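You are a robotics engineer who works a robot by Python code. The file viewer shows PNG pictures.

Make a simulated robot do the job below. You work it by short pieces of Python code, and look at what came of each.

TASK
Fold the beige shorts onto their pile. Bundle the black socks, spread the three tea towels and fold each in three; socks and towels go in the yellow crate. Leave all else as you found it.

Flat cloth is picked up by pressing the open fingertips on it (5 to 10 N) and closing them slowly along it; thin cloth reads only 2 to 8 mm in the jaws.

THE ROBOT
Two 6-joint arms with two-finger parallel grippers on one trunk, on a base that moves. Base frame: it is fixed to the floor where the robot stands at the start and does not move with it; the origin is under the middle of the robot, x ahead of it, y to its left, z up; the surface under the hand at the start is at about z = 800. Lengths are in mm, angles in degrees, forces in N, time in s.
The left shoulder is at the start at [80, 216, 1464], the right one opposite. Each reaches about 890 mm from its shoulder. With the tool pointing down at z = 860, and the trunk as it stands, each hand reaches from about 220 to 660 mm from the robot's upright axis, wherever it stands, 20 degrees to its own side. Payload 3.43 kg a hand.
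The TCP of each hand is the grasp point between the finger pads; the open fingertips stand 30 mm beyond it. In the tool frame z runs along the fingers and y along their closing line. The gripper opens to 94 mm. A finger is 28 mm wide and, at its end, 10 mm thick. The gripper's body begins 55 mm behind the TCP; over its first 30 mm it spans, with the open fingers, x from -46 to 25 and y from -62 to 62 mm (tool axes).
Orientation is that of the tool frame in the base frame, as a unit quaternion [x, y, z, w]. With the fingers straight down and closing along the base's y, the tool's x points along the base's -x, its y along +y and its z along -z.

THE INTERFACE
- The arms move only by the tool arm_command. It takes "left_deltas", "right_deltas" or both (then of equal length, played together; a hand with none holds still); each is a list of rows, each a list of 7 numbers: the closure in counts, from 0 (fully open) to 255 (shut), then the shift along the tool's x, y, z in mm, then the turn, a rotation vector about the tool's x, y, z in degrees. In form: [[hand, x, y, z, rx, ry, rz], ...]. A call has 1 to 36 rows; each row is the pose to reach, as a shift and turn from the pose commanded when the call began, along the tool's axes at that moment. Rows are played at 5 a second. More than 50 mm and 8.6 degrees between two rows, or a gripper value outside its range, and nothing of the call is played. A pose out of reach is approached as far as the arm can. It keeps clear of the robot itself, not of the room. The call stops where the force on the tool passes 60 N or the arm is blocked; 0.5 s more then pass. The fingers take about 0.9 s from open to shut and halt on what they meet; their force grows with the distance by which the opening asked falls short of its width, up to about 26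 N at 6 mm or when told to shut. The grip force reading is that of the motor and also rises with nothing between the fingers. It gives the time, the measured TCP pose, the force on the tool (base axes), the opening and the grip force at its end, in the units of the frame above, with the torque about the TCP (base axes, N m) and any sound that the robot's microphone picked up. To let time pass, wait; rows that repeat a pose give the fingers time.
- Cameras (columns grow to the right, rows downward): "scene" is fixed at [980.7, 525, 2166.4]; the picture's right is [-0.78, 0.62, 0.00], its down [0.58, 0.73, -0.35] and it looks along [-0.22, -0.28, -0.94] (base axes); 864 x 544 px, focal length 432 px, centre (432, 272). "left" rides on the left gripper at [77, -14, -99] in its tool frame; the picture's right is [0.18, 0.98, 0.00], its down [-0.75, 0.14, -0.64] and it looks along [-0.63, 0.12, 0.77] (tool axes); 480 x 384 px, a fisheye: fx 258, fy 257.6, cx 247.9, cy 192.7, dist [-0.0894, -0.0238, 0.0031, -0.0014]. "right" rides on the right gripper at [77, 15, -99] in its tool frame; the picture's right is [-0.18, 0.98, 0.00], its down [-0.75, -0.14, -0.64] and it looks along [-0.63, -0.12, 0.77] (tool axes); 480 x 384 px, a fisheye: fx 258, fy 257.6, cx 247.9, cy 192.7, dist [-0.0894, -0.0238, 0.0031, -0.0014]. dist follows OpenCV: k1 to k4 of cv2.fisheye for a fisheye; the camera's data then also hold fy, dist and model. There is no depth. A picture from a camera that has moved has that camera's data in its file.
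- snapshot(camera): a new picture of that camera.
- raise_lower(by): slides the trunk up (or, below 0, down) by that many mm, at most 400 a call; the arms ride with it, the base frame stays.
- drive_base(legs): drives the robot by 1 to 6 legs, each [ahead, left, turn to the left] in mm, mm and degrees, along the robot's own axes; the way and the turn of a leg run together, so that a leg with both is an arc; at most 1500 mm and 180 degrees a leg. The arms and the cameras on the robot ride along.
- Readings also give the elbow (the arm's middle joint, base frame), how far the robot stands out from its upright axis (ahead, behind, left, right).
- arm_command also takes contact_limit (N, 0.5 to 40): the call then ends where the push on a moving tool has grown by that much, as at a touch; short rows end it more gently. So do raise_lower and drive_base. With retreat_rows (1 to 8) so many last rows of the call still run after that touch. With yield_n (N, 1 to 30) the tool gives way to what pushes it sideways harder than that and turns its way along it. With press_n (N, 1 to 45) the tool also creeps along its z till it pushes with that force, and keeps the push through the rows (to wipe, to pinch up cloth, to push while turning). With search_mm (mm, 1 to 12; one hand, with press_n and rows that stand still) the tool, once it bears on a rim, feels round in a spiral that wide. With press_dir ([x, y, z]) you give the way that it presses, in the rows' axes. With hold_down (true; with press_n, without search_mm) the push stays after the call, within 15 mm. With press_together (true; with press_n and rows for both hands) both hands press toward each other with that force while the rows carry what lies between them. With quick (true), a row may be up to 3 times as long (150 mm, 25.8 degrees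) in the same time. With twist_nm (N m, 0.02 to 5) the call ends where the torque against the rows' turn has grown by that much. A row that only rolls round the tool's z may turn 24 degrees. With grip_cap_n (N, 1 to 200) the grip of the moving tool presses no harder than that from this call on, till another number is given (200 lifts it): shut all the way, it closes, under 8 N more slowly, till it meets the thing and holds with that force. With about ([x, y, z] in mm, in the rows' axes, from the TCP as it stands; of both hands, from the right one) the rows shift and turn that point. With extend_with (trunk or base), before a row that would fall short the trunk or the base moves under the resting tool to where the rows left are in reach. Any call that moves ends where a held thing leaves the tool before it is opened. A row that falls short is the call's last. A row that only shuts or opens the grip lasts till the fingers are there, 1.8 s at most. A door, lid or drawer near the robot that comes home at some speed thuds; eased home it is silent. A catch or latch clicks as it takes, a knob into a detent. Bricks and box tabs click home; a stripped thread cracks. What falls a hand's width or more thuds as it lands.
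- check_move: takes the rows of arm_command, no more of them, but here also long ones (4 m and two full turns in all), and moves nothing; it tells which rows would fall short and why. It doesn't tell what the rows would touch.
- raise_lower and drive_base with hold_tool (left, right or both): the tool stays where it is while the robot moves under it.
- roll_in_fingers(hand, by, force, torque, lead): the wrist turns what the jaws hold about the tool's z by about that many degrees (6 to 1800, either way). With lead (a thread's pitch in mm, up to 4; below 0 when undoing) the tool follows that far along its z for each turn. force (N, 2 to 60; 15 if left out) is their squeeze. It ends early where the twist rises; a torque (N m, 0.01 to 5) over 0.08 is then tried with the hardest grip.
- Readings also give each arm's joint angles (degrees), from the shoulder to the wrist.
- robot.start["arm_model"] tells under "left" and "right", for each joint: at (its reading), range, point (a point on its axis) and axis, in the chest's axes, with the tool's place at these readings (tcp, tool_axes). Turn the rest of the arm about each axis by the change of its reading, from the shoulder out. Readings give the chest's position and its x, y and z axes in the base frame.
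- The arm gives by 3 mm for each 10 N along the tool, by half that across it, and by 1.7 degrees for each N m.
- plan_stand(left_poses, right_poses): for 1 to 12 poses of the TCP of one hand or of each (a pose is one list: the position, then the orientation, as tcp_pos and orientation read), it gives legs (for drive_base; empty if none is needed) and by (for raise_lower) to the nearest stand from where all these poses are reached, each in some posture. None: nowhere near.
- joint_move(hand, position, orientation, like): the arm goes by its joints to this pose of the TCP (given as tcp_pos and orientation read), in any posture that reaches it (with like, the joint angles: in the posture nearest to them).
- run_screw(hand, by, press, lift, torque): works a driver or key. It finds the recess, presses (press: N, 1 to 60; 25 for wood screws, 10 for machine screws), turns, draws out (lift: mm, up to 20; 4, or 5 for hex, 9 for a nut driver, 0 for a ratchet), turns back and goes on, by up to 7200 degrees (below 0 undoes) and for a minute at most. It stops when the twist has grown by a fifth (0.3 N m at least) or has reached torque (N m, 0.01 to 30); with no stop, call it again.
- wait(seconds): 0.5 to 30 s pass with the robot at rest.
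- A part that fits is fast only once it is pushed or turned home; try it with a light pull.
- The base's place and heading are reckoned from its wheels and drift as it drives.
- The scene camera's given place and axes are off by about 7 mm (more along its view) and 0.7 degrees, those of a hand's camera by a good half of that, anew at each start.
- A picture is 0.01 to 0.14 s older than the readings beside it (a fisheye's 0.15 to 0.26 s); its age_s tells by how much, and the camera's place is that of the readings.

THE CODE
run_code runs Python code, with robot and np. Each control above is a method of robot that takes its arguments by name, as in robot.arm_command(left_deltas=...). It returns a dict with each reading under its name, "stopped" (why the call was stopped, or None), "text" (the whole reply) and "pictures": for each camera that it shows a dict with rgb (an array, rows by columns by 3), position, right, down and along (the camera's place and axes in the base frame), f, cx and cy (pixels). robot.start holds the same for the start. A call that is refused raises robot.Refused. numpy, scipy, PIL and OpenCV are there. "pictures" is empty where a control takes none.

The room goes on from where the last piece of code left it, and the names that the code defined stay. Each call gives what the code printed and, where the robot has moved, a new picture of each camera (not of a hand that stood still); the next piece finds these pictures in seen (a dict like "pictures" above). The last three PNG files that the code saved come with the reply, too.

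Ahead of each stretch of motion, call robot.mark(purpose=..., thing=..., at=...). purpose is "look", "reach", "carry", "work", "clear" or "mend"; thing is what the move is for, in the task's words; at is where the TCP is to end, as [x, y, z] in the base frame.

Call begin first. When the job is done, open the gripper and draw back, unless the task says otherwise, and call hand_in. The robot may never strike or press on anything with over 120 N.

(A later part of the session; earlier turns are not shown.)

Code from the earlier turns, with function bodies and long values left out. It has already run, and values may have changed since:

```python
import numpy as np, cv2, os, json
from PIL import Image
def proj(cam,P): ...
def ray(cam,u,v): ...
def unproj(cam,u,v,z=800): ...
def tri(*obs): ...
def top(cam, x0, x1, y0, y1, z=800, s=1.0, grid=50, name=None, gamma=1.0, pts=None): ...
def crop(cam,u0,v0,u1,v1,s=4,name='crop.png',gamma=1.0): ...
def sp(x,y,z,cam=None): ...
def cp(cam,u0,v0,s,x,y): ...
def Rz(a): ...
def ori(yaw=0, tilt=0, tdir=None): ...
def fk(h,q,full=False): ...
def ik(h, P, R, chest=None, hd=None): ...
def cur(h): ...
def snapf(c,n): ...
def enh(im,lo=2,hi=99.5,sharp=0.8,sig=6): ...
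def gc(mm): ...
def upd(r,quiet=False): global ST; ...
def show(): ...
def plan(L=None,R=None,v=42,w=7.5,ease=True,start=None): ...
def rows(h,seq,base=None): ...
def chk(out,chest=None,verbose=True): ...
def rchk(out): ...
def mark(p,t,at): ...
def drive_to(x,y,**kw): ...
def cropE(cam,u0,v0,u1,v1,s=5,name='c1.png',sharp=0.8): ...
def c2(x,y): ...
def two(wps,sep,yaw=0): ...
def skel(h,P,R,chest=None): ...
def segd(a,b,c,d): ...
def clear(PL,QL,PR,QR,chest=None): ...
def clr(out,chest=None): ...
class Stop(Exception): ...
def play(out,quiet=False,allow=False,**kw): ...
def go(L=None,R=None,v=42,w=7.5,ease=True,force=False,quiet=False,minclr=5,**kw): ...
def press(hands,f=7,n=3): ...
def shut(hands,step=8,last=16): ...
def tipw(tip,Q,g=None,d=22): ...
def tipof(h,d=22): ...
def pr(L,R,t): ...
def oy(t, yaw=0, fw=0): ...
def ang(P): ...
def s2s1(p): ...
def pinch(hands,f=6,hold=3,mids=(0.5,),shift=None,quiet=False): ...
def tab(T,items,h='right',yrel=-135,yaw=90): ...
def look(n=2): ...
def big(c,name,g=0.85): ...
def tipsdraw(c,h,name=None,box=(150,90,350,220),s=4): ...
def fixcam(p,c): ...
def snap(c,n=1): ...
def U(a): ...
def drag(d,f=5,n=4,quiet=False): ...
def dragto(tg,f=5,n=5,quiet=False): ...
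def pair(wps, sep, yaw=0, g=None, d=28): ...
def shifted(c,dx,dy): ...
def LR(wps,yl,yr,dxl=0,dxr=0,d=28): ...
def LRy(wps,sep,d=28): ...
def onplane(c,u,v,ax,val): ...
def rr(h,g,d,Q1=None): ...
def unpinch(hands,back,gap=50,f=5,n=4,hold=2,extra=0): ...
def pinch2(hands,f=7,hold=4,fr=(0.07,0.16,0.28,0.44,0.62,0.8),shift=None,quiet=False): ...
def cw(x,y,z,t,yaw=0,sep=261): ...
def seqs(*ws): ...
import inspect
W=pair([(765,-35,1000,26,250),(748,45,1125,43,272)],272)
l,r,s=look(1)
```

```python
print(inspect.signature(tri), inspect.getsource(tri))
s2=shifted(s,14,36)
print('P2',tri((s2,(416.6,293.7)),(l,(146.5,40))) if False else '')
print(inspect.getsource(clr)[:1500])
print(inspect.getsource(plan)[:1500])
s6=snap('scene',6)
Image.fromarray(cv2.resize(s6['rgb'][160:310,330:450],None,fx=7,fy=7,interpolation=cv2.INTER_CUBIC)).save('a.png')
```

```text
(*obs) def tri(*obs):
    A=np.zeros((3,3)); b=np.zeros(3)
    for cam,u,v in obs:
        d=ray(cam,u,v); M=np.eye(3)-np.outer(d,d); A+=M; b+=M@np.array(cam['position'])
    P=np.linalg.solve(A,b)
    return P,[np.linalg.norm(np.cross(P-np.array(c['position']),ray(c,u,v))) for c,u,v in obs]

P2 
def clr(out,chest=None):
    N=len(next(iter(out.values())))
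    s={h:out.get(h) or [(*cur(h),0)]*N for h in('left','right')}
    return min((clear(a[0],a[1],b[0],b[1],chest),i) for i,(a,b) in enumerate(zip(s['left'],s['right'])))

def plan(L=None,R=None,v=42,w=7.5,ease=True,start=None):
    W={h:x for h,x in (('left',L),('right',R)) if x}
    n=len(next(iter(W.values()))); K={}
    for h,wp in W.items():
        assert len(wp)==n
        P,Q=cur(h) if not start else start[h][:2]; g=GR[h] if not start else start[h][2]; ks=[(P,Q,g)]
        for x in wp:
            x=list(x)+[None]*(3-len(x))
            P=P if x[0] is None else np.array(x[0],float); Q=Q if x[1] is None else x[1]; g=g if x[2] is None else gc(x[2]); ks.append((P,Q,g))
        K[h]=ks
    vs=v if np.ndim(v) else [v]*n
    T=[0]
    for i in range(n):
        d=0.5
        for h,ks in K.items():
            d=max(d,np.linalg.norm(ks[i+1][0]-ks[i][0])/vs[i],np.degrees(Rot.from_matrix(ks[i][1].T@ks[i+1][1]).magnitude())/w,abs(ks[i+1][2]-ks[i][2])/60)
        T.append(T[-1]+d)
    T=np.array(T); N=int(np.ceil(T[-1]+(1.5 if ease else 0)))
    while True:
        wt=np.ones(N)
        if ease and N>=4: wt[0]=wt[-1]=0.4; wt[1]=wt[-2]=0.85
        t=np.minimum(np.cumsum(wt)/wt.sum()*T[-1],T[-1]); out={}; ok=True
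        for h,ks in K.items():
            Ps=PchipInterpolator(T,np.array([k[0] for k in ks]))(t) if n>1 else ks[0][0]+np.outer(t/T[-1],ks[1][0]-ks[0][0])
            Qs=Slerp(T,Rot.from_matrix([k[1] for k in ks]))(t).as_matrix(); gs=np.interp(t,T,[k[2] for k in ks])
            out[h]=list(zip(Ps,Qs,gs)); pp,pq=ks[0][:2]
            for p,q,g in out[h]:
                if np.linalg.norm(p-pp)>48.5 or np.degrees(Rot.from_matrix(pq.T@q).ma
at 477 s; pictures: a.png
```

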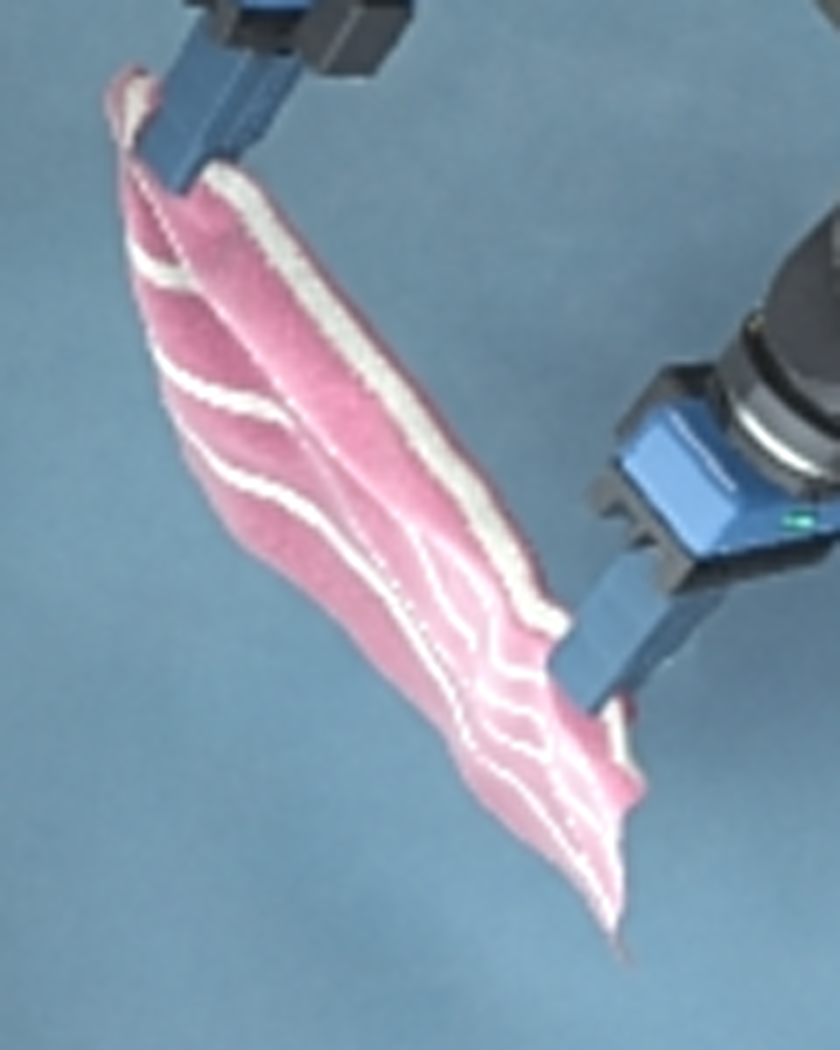

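```python
print('P2',tri((s2,418.3,293.6),(l,146.5,40)))
print('P1',tri((s2,330+235/7,160+540/7),(r,361,13)))
def laypath(cx,cy,psi,sep=280,tend=-8):
    d=Rz(psi)@np.array([1.,0,0]); c=np.array([cx,cy,0.])
    prof=[(240,1085,40),(205,1030,36),(120,940,24),(35,875,8),(-25,850,tend),(8,808,tend/2)]
    return pair([(*(c+a*d)[:2],z,t) for a,z,t in prof],sep,psi)
def okW(W,chest=None):
    res=[]
    for a,b in zip(W['L'],W['R']):
        i=ik('left',a[0],a[1],chest); j=ik('right',b[0],b[1],chest)
        res.append((int(i['ok']),int(j['ok']),i['q1'],j['q1'],i['pitch'],j['pitch'],i['D'],j['D'],int(clear(a[0],a[1],b[0],b[1],chest)[0] if np.ndim(clear(a[0],a[1],b[0],b[1],chest)) else clear(a[0],a[1],b[0],b[1],chest)[0] if isinstance(clear(a[0],a[1],b[0],b[1],chest),tuple) else 0)))
    return res
print(clear(*cur('left'),*cur('right')))
```

```text
P2 (array([773.17674938, 220.74041462, 894.31744568]), [np.float64(4.781473084070731), np.float64(4.781473084070664)])
P1 (array([ 783.38092311, -161.4457543 ,  700.63854692]), [np.float64(28.637106143416222), np.float64(28.637106143416073)])
(176, 'fore', 'fore')
at 477 s; pictures: none, as the robot has not moved
```

```python
def laypath(cx,cy,psi,sep=280,tend=-8):
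    d=Rz(psi)@np.array([1.,0,0]); c=np.array([cx,cy,0.])
    prof=[(235,1060,36),(200,1010,32),(120,930,22),(35,872,8),(-25,850,tend),(8,808,tend/2)]
    return pair([(*(c+a*d)[:2],z,t) for a,z,t in prof],sep,psi)
def okW(W,chest=None):
    res=[]
    for a,b in zip(W['L'],W['R']):
        i=ik('left',a[0],a[1],chest); j=ik('right',b[0],b[1],chest)
        res.append((int(i['ok']),int(j['ok']),i['q1'],j['q1'],i['pitch'],j['pitch'],i['D'],j['D'],int(clear(a[0],a[1],b[0],b[1],chest)[0])))
    return np.array(res)
bx,by=212.4,67.5
for psi in (-40,-45):
  for rx in (380,410,440):
    for ry in (-80,-30,20,70):
        c=np.array([bx+rx,by+ry,0]); A=okW(laypath(c[0],c[1],psi))
        d=Rz(psi)@np.array([1.,0,0]); u=Rz(psi)@np.array([0,1.,0])
        cc=c+74*u+(148-45)*d
        B=okW(pair([(cc[0],cc[1],804,0)],263,psi+90))
        print(psi,rx,ry,'lay ok',A[:,:2].all(),'q1',A[:,2:4].min(),'pitch',A[:,4:6].min(),'D',A[:,6:8].min(),A[:,6:8].max(),'clr',A[:,8].min(),'| crease',B[0].tolist())
```

```text
-40 380 -80 lay ok True q1 -30 pitch -111 D 314 579 clr 172 | crease [1, 1, -35, -3, -98, -88, 532, 629, 88]
-40 380 -30 lay ok True q1 -25 pitch -111 D 312 564 clr 163 | crease [1, 1, -29, -8, -99, -87, 513, 634, 104]
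-40 380 20 lay ok True q1 -29 pitch -114 D 318 552 clr 150 | crease [1, 1, -22, -13, -99, -85, 499, 643, 119]
-40 380 70 lay ok False q1 -38 pitch -116 D 332 545 clr 129 | crease [1, 1, -14, -18, -99, -82, 489, 656, 131]
-40 410 -80 lay ok True q1 -29 pitch -111 D 341 601 clr 170 | crease [1, 1, -33, -2, -96, -83, 551, 654, 91]
-40 410 -30 lay ok True q1 -24 pitch -110 D 339 586 clr 161 | crease [1, 1, -27, -7, -98, -81, 533, 659, 106]
-40 410 20 lay ok True q1 -26 pitch -112 D 345 575 clr 148 | crease [1, 1, -20, -12, -98, -78, 519, 668, 121]
-40 410 70 lay ok False q1 -35 pitch -115 D 358 568 clr 130 | crease [1, 0, -13, -17, -99, -72, 510, 680, 136]
-40 440 -80 lay ok True q1 -27 pitch -112 D 368 624 clr 167 | crease [1, 1, -31, -2, -95, -73, 572, 680, 107]
-40 440 -30 lay ok True q1 -23 pitch -111 D 367 609 clr 158 | crease [1, 0, -25, -7, -96, -66, 554, 684, 117]
-40 440 20 lay ok True q1 -23 pitch -111 D 372 599 clr 146 | crease [1, 0, -19, -12, -97, -66, 541, 693, 126]
-40 440 70 lay ok True q1 -31 pitch -113 D 384 592 clr 130 | crease [1, 0, -12, -16, -98, -67, 532, 705, 134]
-45 380 -80 lay ok True q1 -31 pitch -110 D 300 588 clr 165 | crease [1, 1, -35, 0, -97, -89, 537, 621, 96]
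-45 380 -30 lay ok True q1 -26 pitch -113 D 299 572 clr 155 | crease [1, 1, -29, -6, -98, -88, 518, 624, 112]
-45 380 20 lay ok False q1 -32 pitch -116 D 306 560 clr 140 | crease [1, 1, -22, -11, -99, -87, 504, 632, 125]
-45 380 70 lay ok False q1 -41 pitch -119 D 320 552 clr 117 | crease [1, 1, -14, -17, -99, -85, 494, 643, 137]
-45 410 -80 lay ok True q1 -30 pitch -110 D 327 610 clr 163 | crease [1, 1, -33, 0, -96, -85, 557, 646, 98]
-45 410 -30 lay ok True q1 -25 pitch -112 D 326 595 clr 152 | crease [1, 1, -27, -6, -97, -84, 538, 649, 113]
-45 410 20 lay ok False q1 -29 pitch -115 D 332 583 clr 138 | crease [1, 1, -20, -11, -98, -82, 524, 657, 126]
-45 410 70 lay ok False q1 -37 pitch -118 D 345 575 clr 118 | crease [1, 1, -13, -16, -98, -79, 515, 668, 137]
-45 440 -80 lay ok True q1 -28 pitch -111 D 354 633 clr 160 | crease [1, 1, -31, 0, -94, -77, 577, 671, 105]
-45 440 -30 lay ok True q1 -24 pitch -111 D 353 618 clr 149 | crease [1, 1, -25, -5, -96, -76, 560, 674, 119]
-45 440 20 lay ok True q1 -26 pitch -113 D 359 607 clr 136 | crease [1, 0, -19, -10, -97, -71, 546, 682, 132]
-45 440 70 lay ok False q1 -34 pitch -116 D 371 599 clr 119 | crease [1, 0, -12, -15, -97, -66, 537, 692, 140]
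at 477 s; pictures: none, as the robot has not moved
```

```python
psi=-40; cP=np.array([612.,57,0]); dP=Rz(psi)@np.array([1.,0,0]); uP=Rz(psi)@np.array([0,1.,0])
def lp(prof,sep): return pair([(*(cP+a*dP)[:2],z,t) for a,z,t in prof],sep,psi)
W=lp([(280,1075,38),(262,1035,35),(190,975,28),(110,920,19),(30,872,6),(-25,852,-6)],282)
mark('work','spread pink tea towel',[593,73,880])
go(**W,v=[36,30,32,32,32,28],w=6)
l,r,s=look(1)
top(shifted(s,14,36),350,1050,-400,400,z=803,s=1.3,grid=50,name='a.png')
Image.fromarray(np.hstack([cv2.resize(l['rgb'],None,fx=1.7,fy=1.7,interpolation=cv2.INTER_CUBIC),cv2.resize(r['rgb'],None,fx=1.7,fy=1.7,interpolation=cv2.INTER_CUBIC)])).save('b.png')
```

```text
t=482.8 stop=None base=[212.4, 67.5, 1.9] chestz=1386
  L [686.5 179.4 879.8] z=[-0.07  0.07 -1.  ] y=[ 0.77 -0.63 -0.1 ] F=[0.1, -0.1, -0.2] gap=3.5 gf=26.0 q=[ -18   13    0   91   -3 -109 -114]
  R [504.8 -38.2 879. ] z=[-0.08  0.07 -0.99] y=[-0.76  0.64  0.1 ] F=[3.3, -0.5, 1.8] gap=5.5 gf=15.9 q=[ -21  -17    0  124    6 -109  -25]
  > left joints allow a turn about the tool's z of: [50.0, -280.0] | right joints allow a turn about the tool's z of: [190.0, -140.0] | stops so far: 1
at 483 s; pictures: scene, right, left, a.png, b.png
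```

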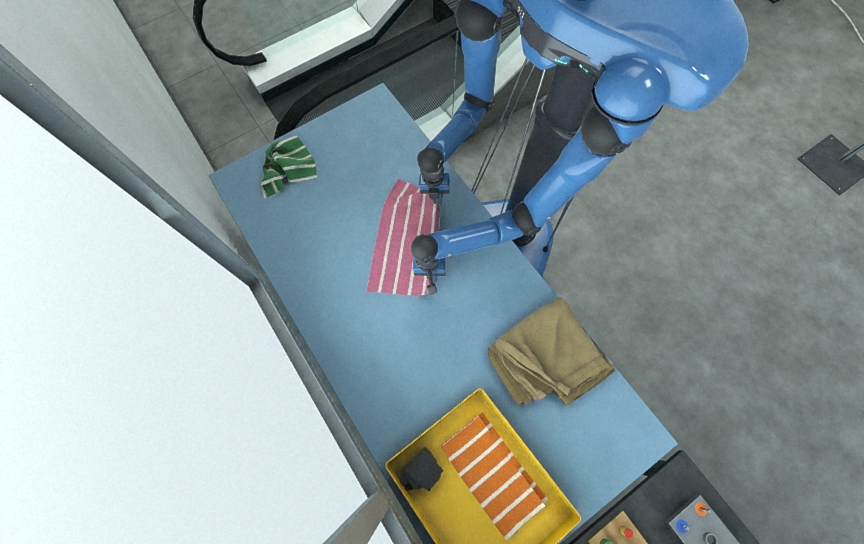

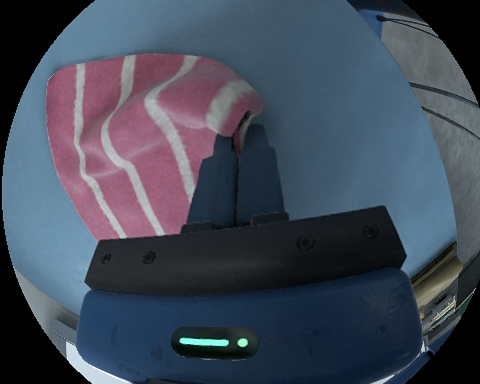

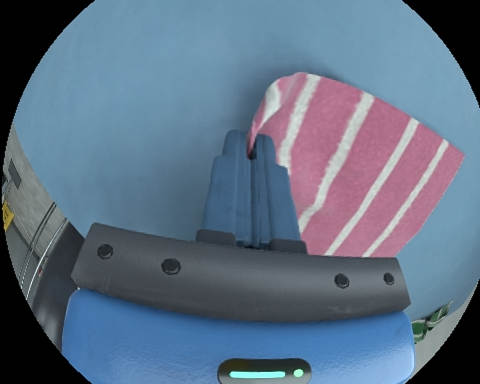

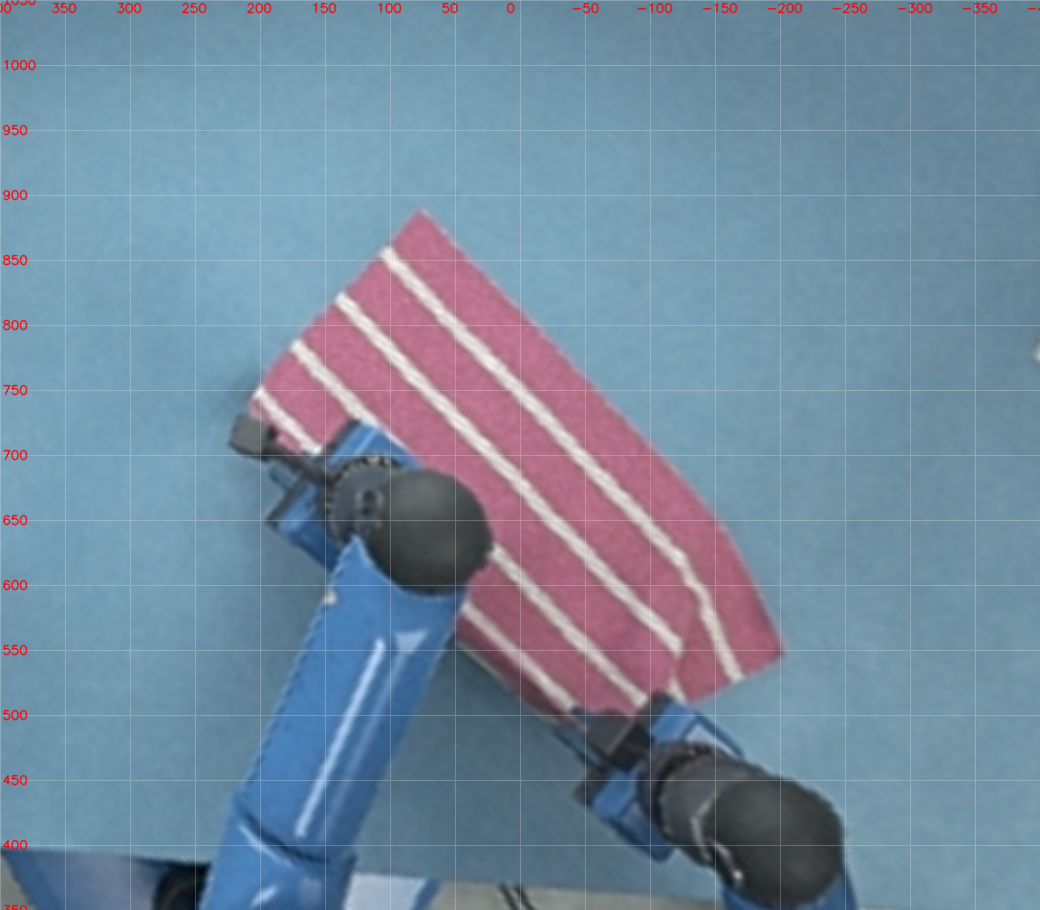

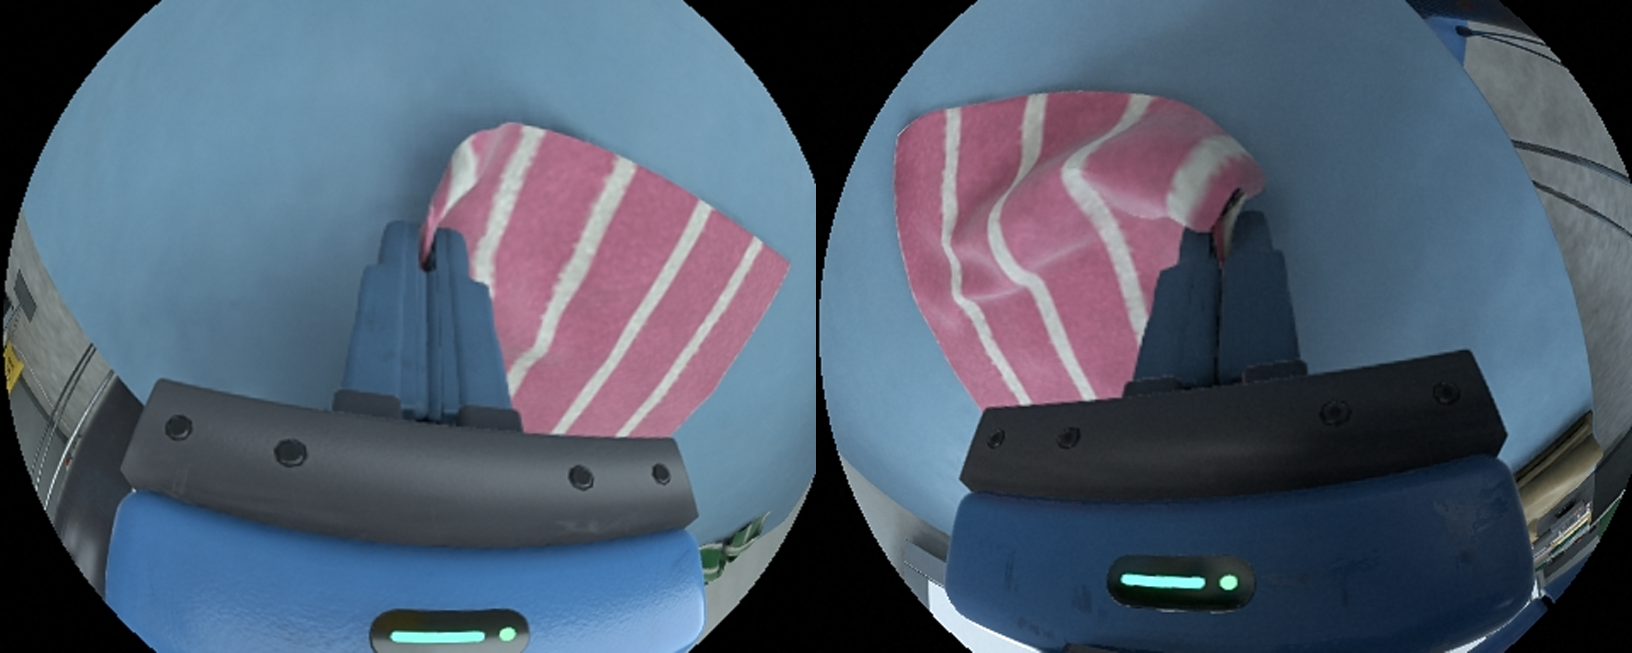

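```python
W=lp([(-12,840,-9),(15,830,-8),(26,812,-3)],282)
go(**W,v=22,w=6)
l,r,s=look(1)
top(shifted(s,14,36),350,1050,-400,400,z=803,s=1.3,grid=50,name='a.png')
Image.fromarray(np.hstack([cv2.resize(l['rgb'],None,fx=1.7,fy=1.7,interpolation=cv2.INTER_CUBIC),cv2.resize(r['rgb'],None,fx=1.7,fy=1.7,interpolation=cv2.INTER_CUBIC)])).save('b.png')
```

```text
t=484.4 stop=None base=[212.4, 67.5, 1.9] chestz=1386
  L [723.6 147.3 839.7] z=[-0.05  0.04 -1.  ] y=[ 0.76 -0.64 -0.06] F=[-1.1, 0.0, 2.2] gap=3.5 gf=26.4 q=[ -20   19    0   76   -1  -98 -112]
  R [542.7 -68.1 841.6] z=[-0.04  0.04 -1.  ] y=[-0.77  0.64  0.05] F=[0.5, 2.2, 7.0] gap=5.8 gf=17.2 q=[ -14  -15    0  115    3 -102  -34]
  > left joints allow a turn about the tool's z of: [60.0, -280.0] | right joints allow a turn about the tool's z of: [200.0, -130.0] | stops so far: 1
at 484 s; pictures: scene, right, left, a.png, b.png
```

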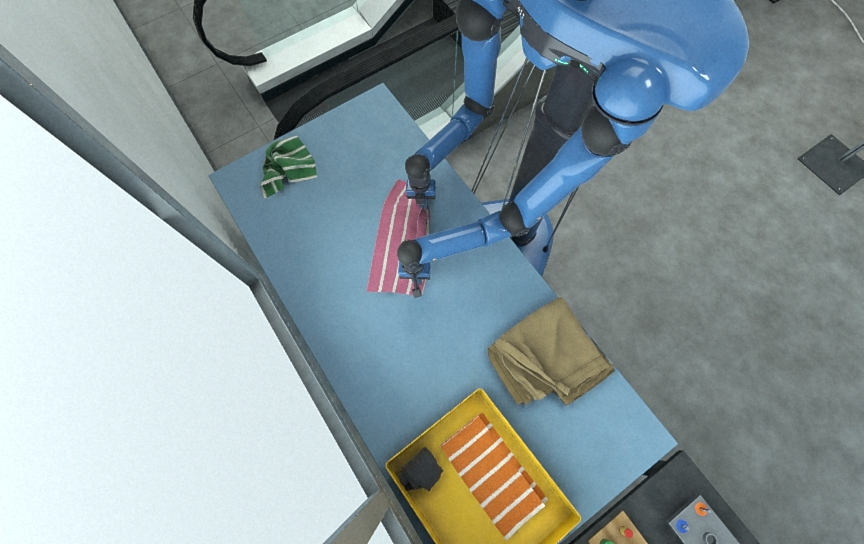

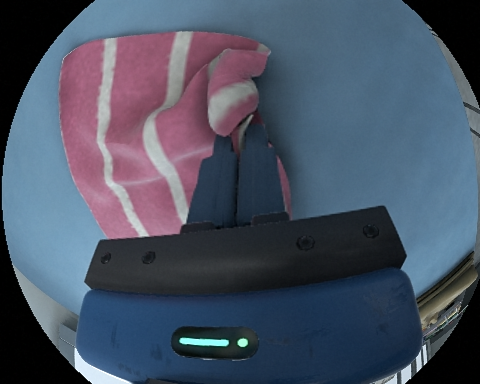

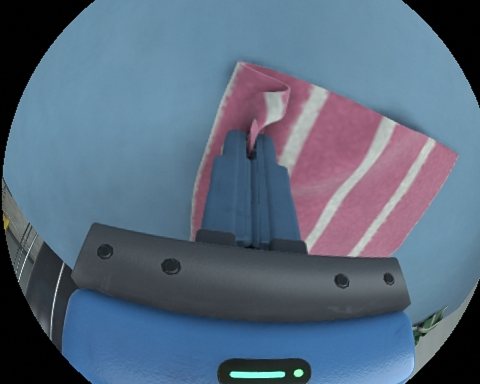

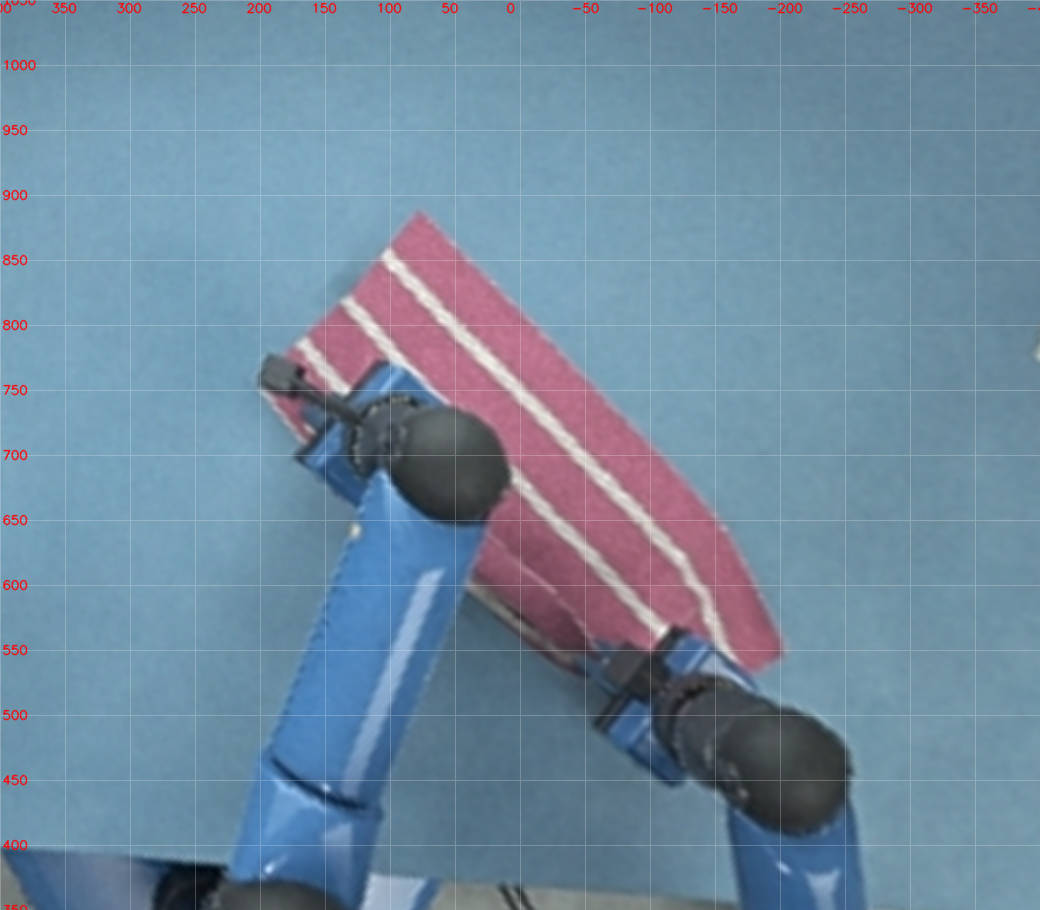

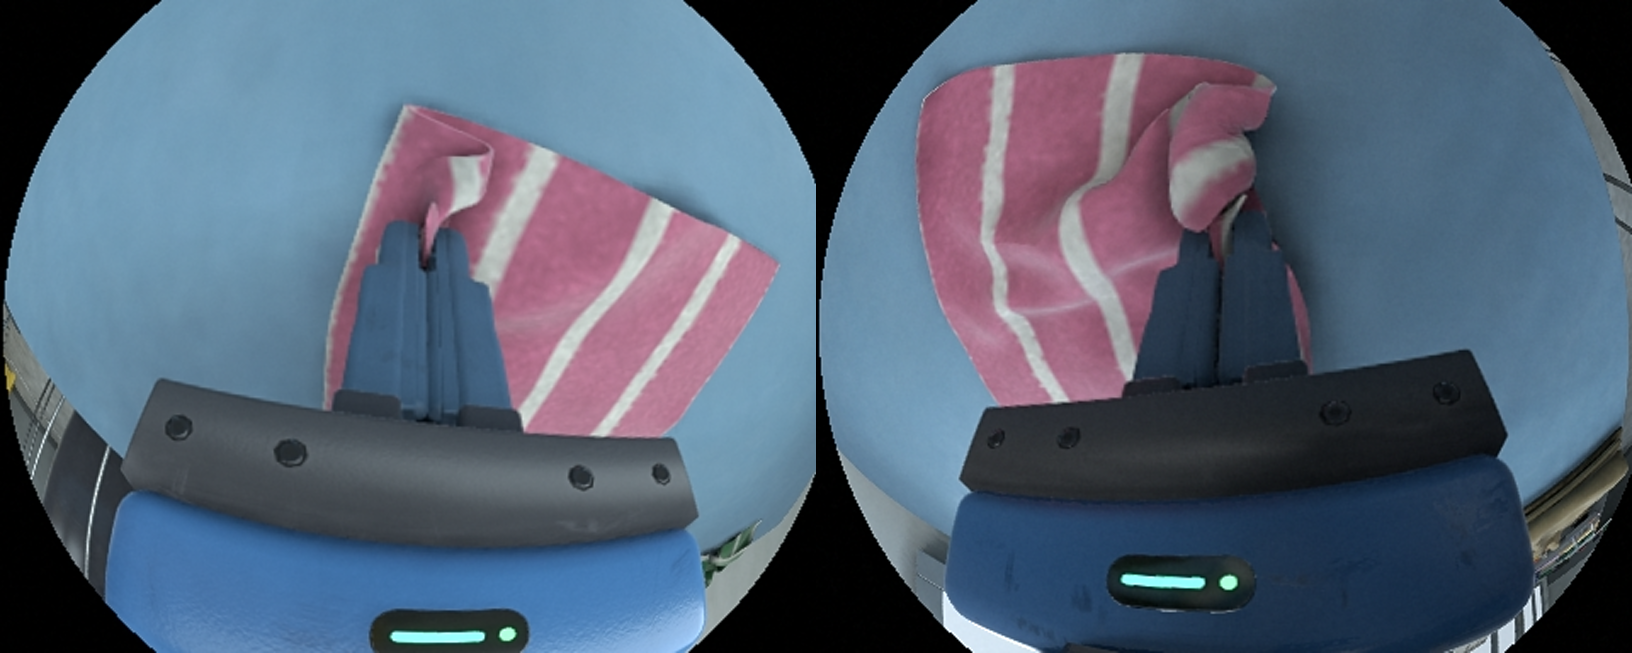

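```python
W=lp([(10,820,-6),(-25,819,-8),(-48,813,-6)],282)
go(**W,v=20,w=6)
l,r,s=look(1)
top(shifted(s,14,36),350,1050,-400,400,z=803,s=1.3,grid=50,name='a.png')
Image.fromarray(np.hstack([cv2.resize(l['rgb'],None,fx=1.7,fy=1.7,interpolation=cv2.INTER_CUBIC),cv2.resize(r['rgb'],None,fx=1.7,fy=1.7,interpolation=cv2.INTER_CUBIC)])).save('b.png')
```

```text
t=486.2 stop=None base=[212.4, 67.5, 1.9] chestz=1386
  L [668.2 193.3 840.6] z=[-0.08  0.07 -0.99] y=[ 0.76 -0.64 -0.1 ] F=[-1.5, 0.5, 0.5] gap=3.5 gf=25.2 q=[ -16    9    0   89   -3 -104 -116]
  R [486.9 -22.6 840.6] z=[-0.08  0.06 -0.99] y=[-0.76  0.64  0.1 ] F=[2.0, -0.6, 5.9] gap=5.5 gf=15.9 q=[ -26  -19    0  118    6 -101  -21]
  > left joints allow a turn about the tool's z of: [50.0, -280.0] | right joints allow a turn about the tool's z of: [190.0, -150.0] | stops so far: 1
at 486 s; pictures: scene, right, left, a.png, b.png
```

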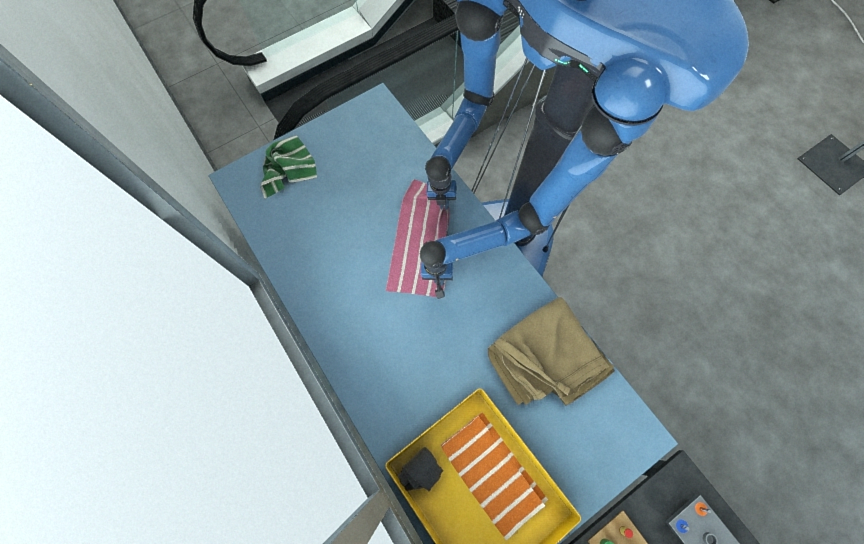

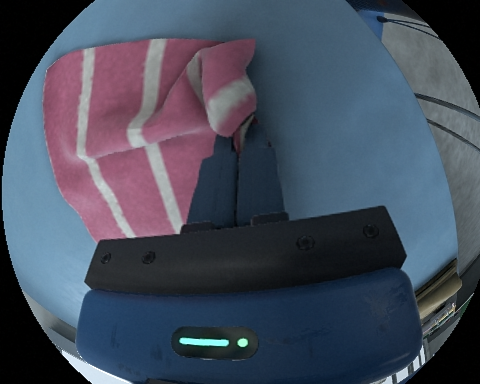

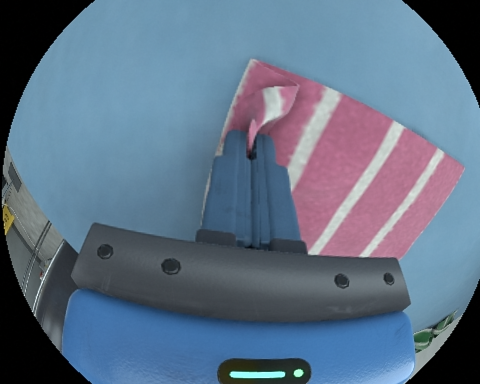

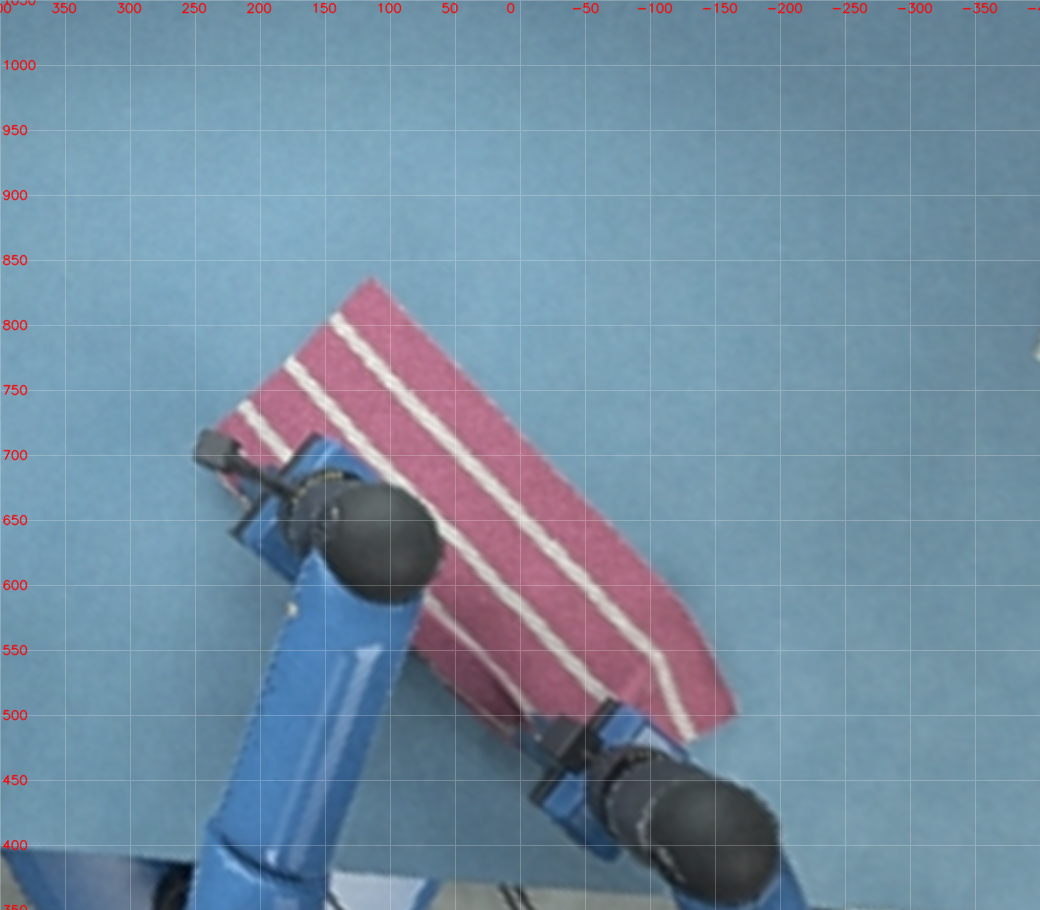

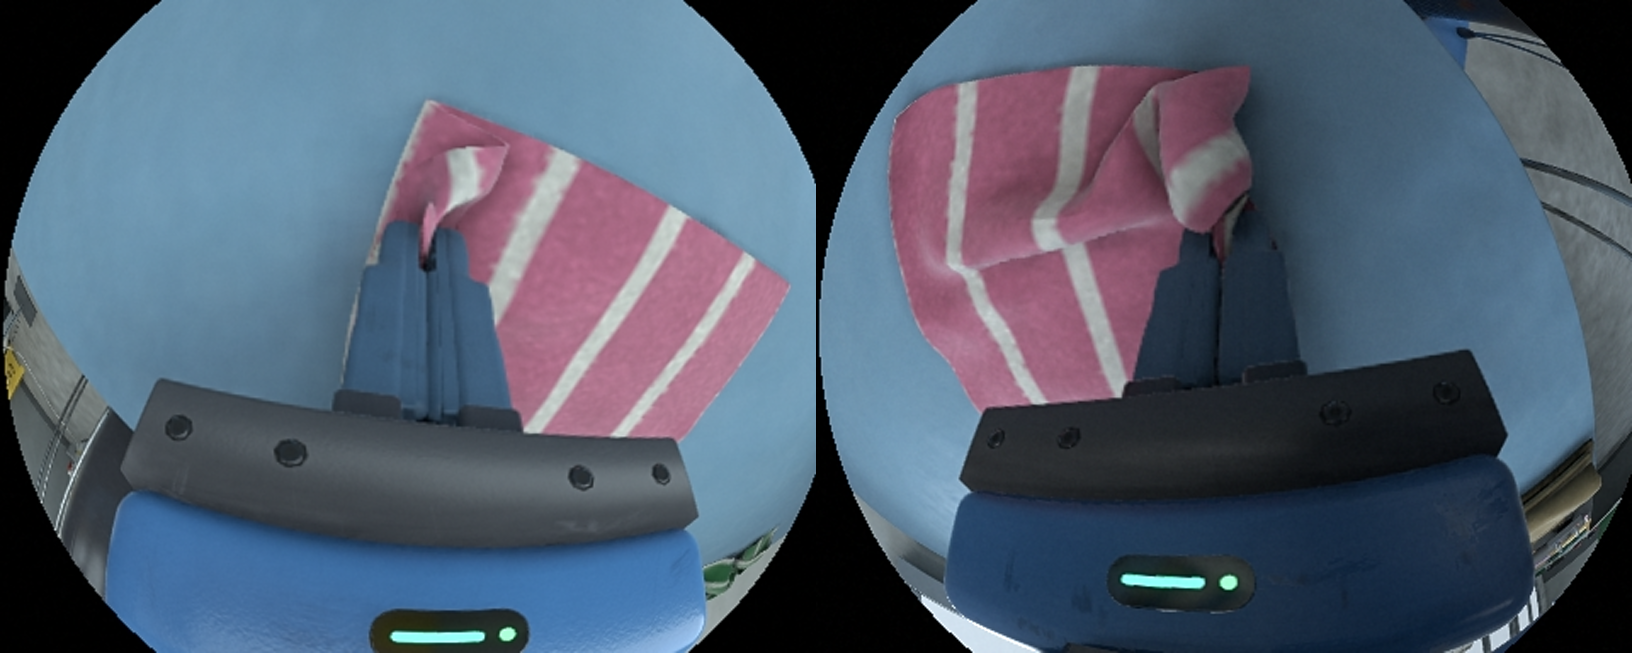

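```python
mark('mend','spread pink tea towel',[945,45,870])
W=seqs(cw(605,80,880,8,-34,280),cw(665,62,985,26,-16,280),cw(703,48,1088,40,0,280))
go(**W,v=36,w=7,quiet=True)
l,r,s=look(1)
show()
Image.fromarray(cv2.resize(s['rgb'][150:330,330:520],None,fx=5,fy=5,interpolation=cv2.INTER_CUBIC)).save('a.png')
Image.fromarray(np.hstack([cv2.resize(l['rgb'],None,fx=1.7,fy=1.7,interpolation=cv2.INTER_CUBIC),cv2.resize(r['rgb'],None,fx=1.7,fy=1.7,interpolation=cv2.INTER_CUBIC)])).save('b.png')
```

```text
t=489.0 stop=None base=[212.4, 67.5, 1.9] chestz=1386
  L [ 685.1  188.3 1108.9] z=[ 0.64  0.   -0.77] y=[0.77 0.   0.64] F=[1.9, 1.1, -3.9] gap=3.5 gf=25.8 q=[ -22    6    0  139  -13 -106  -78]
  R [ 684.6  -91.8 1108.9] z=[ 0.64 -0.   -0.77] y=[-0.77  0.01 -0.64] F=[1.6, 0.4, -1.5] gap=4.8 gf=25.9 q=[ -10    2    0  144   -8 -106  -82]
  > left joints allow a turn about the tool's z of: [90.0, -250.0] | right joints allow a turn about the tool's z of: [250.0, -90.0] | stops so far: 1
at 489 s; pictures: scene, right, left, a.png, b.png
```

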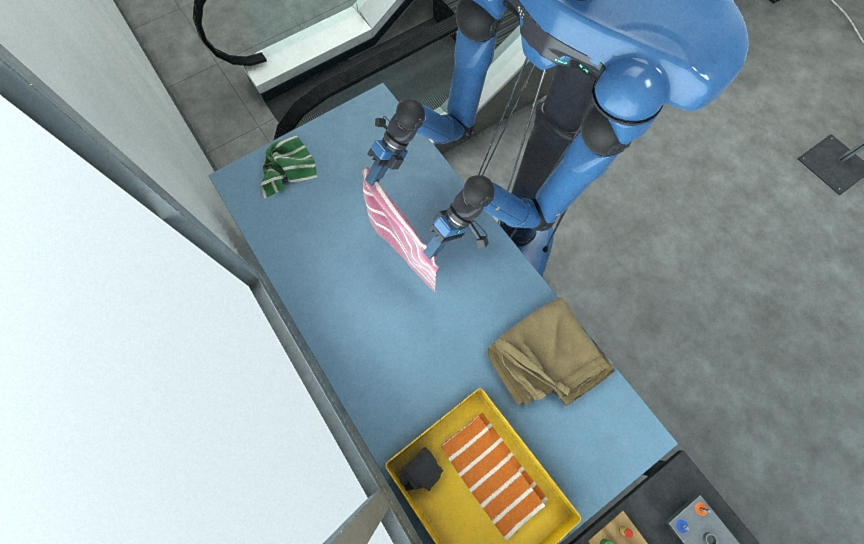

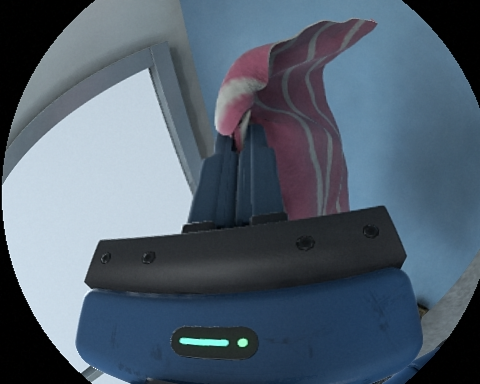

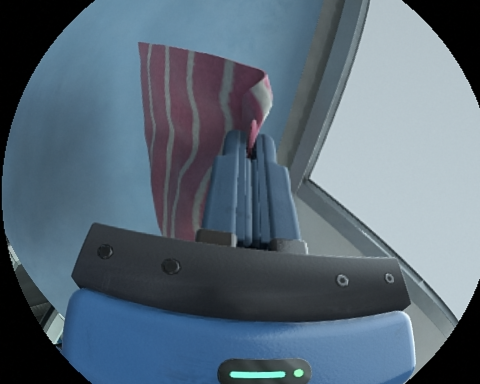

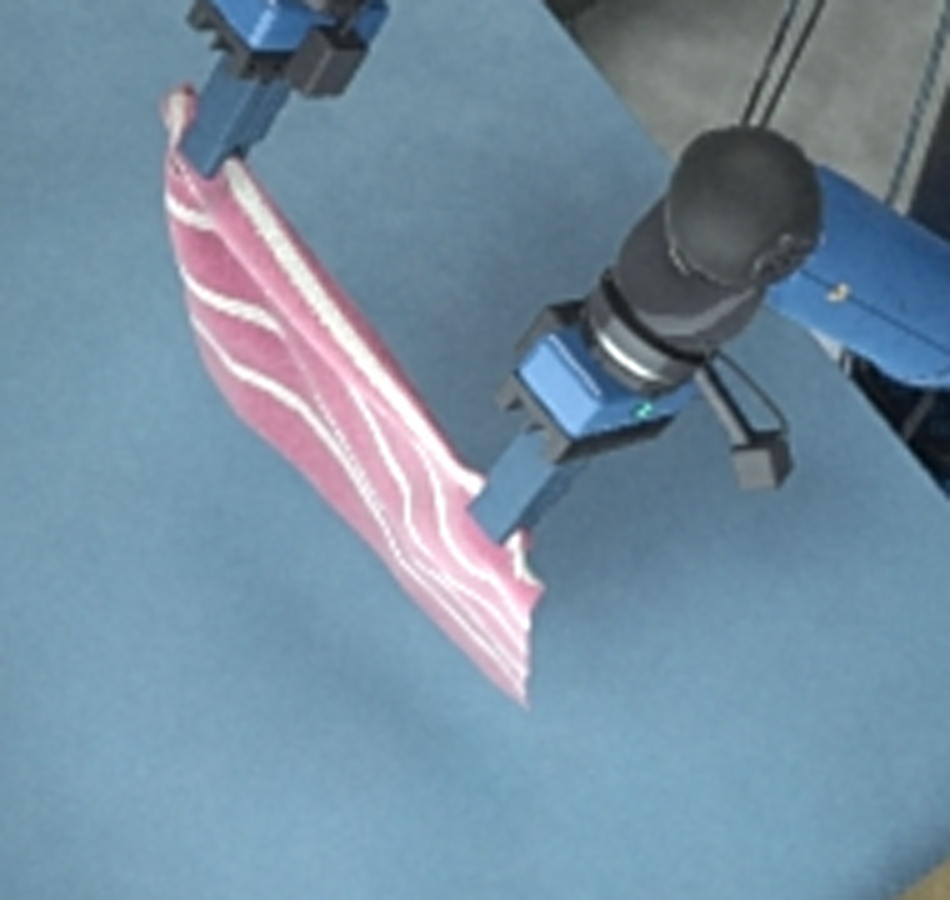

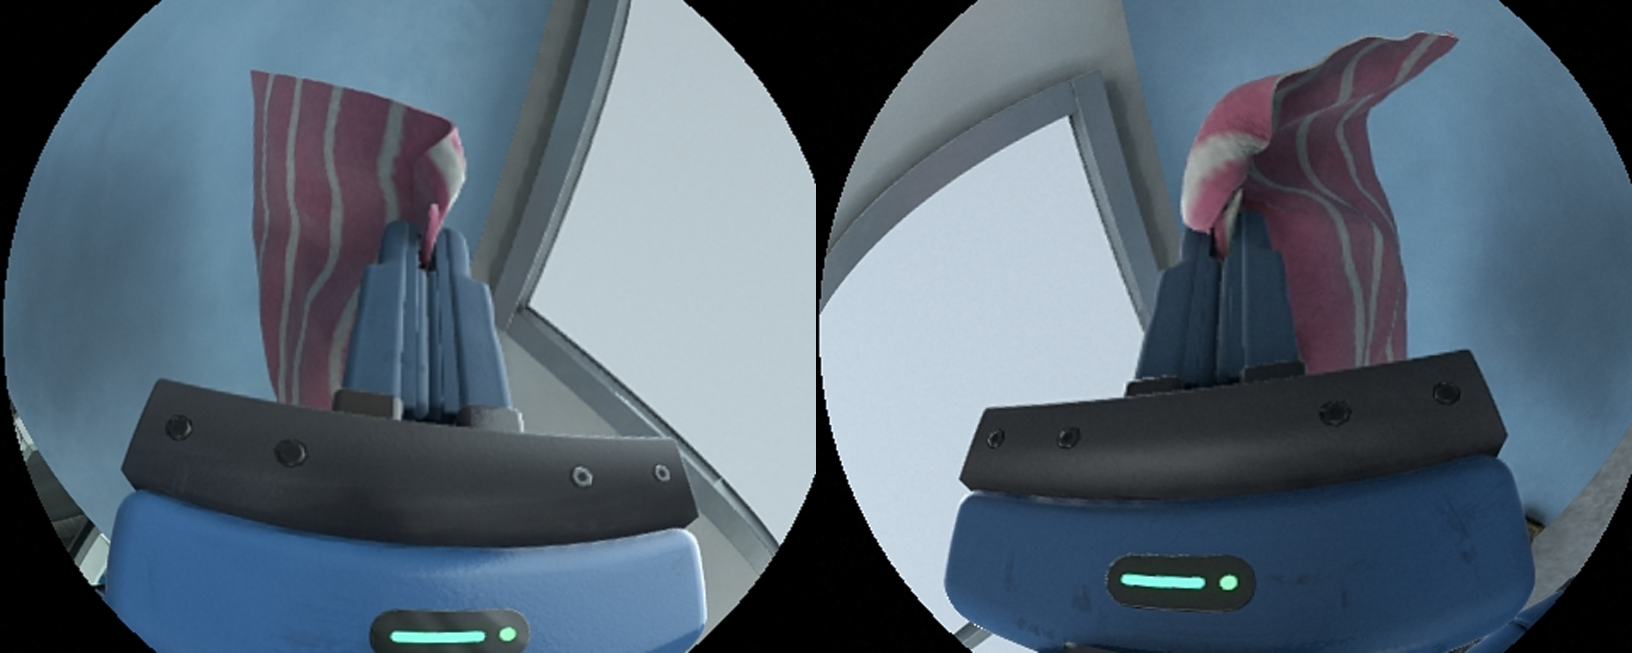

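```python
mark('work','spread pink tea towel',[945,48,868])
W=pair([(725,48,1040,37),(770,48,1000,38),(860,48,925,42),(940,48,868,46),(965,48,846,48)],280)
go(**W,v=32,quiet=True)
mark('clear','pink tea towel',[770,48,950])
W=pair([(965,48,846,48,280,14),(958,48,852,47,280,40),(925,48,895,40,290,56),(850,48,935,22,350,56),(765,48,915,4,400,56)],280)
go(**W,v=40)
l,r,s=look(1)
top(shifted(s,14,36),450,1100,-350,400,z=803,s=1.4,grid=50,name='a.png')
Image.fromarray(np.hstack([top(l,620,900,120,360,z=803,s=2.5,grid=20),top(r,620,900,-270,-30,z=803,s=2.5,grid=20)])).save('b.png')
```

```text
t=495.3 stop=None base=[212.4, 67.5, 1.9] chestz=1386
  L [763.2 246.8 943. ] z=[ 0.07  0.   -1.  ] y=[ 1.   -0.    0.07] F=[-0.2, 1.2, -0.5] gap=56.2 gf=0.1 q=[  -7   20    0   93    0 -109  -86]
  R [ 762.6 -152.   943. ] z=[ 0.08 -0.   -1.  ] y=[-1.   -0.   -0.08] F=[1.5, -0.9, 1.0] gap=56.1 gf=0.0 q=[   3   17    0   97    0 -110  -91]
  > left joints allow a turn about the tool's z of: [80.0, -250.0] | right joints allow a turn about the tool's z of: [260.0, -80.0] | stops so far: 1
at 495 s; pictures: scene, right, left, a.png, b.png
```

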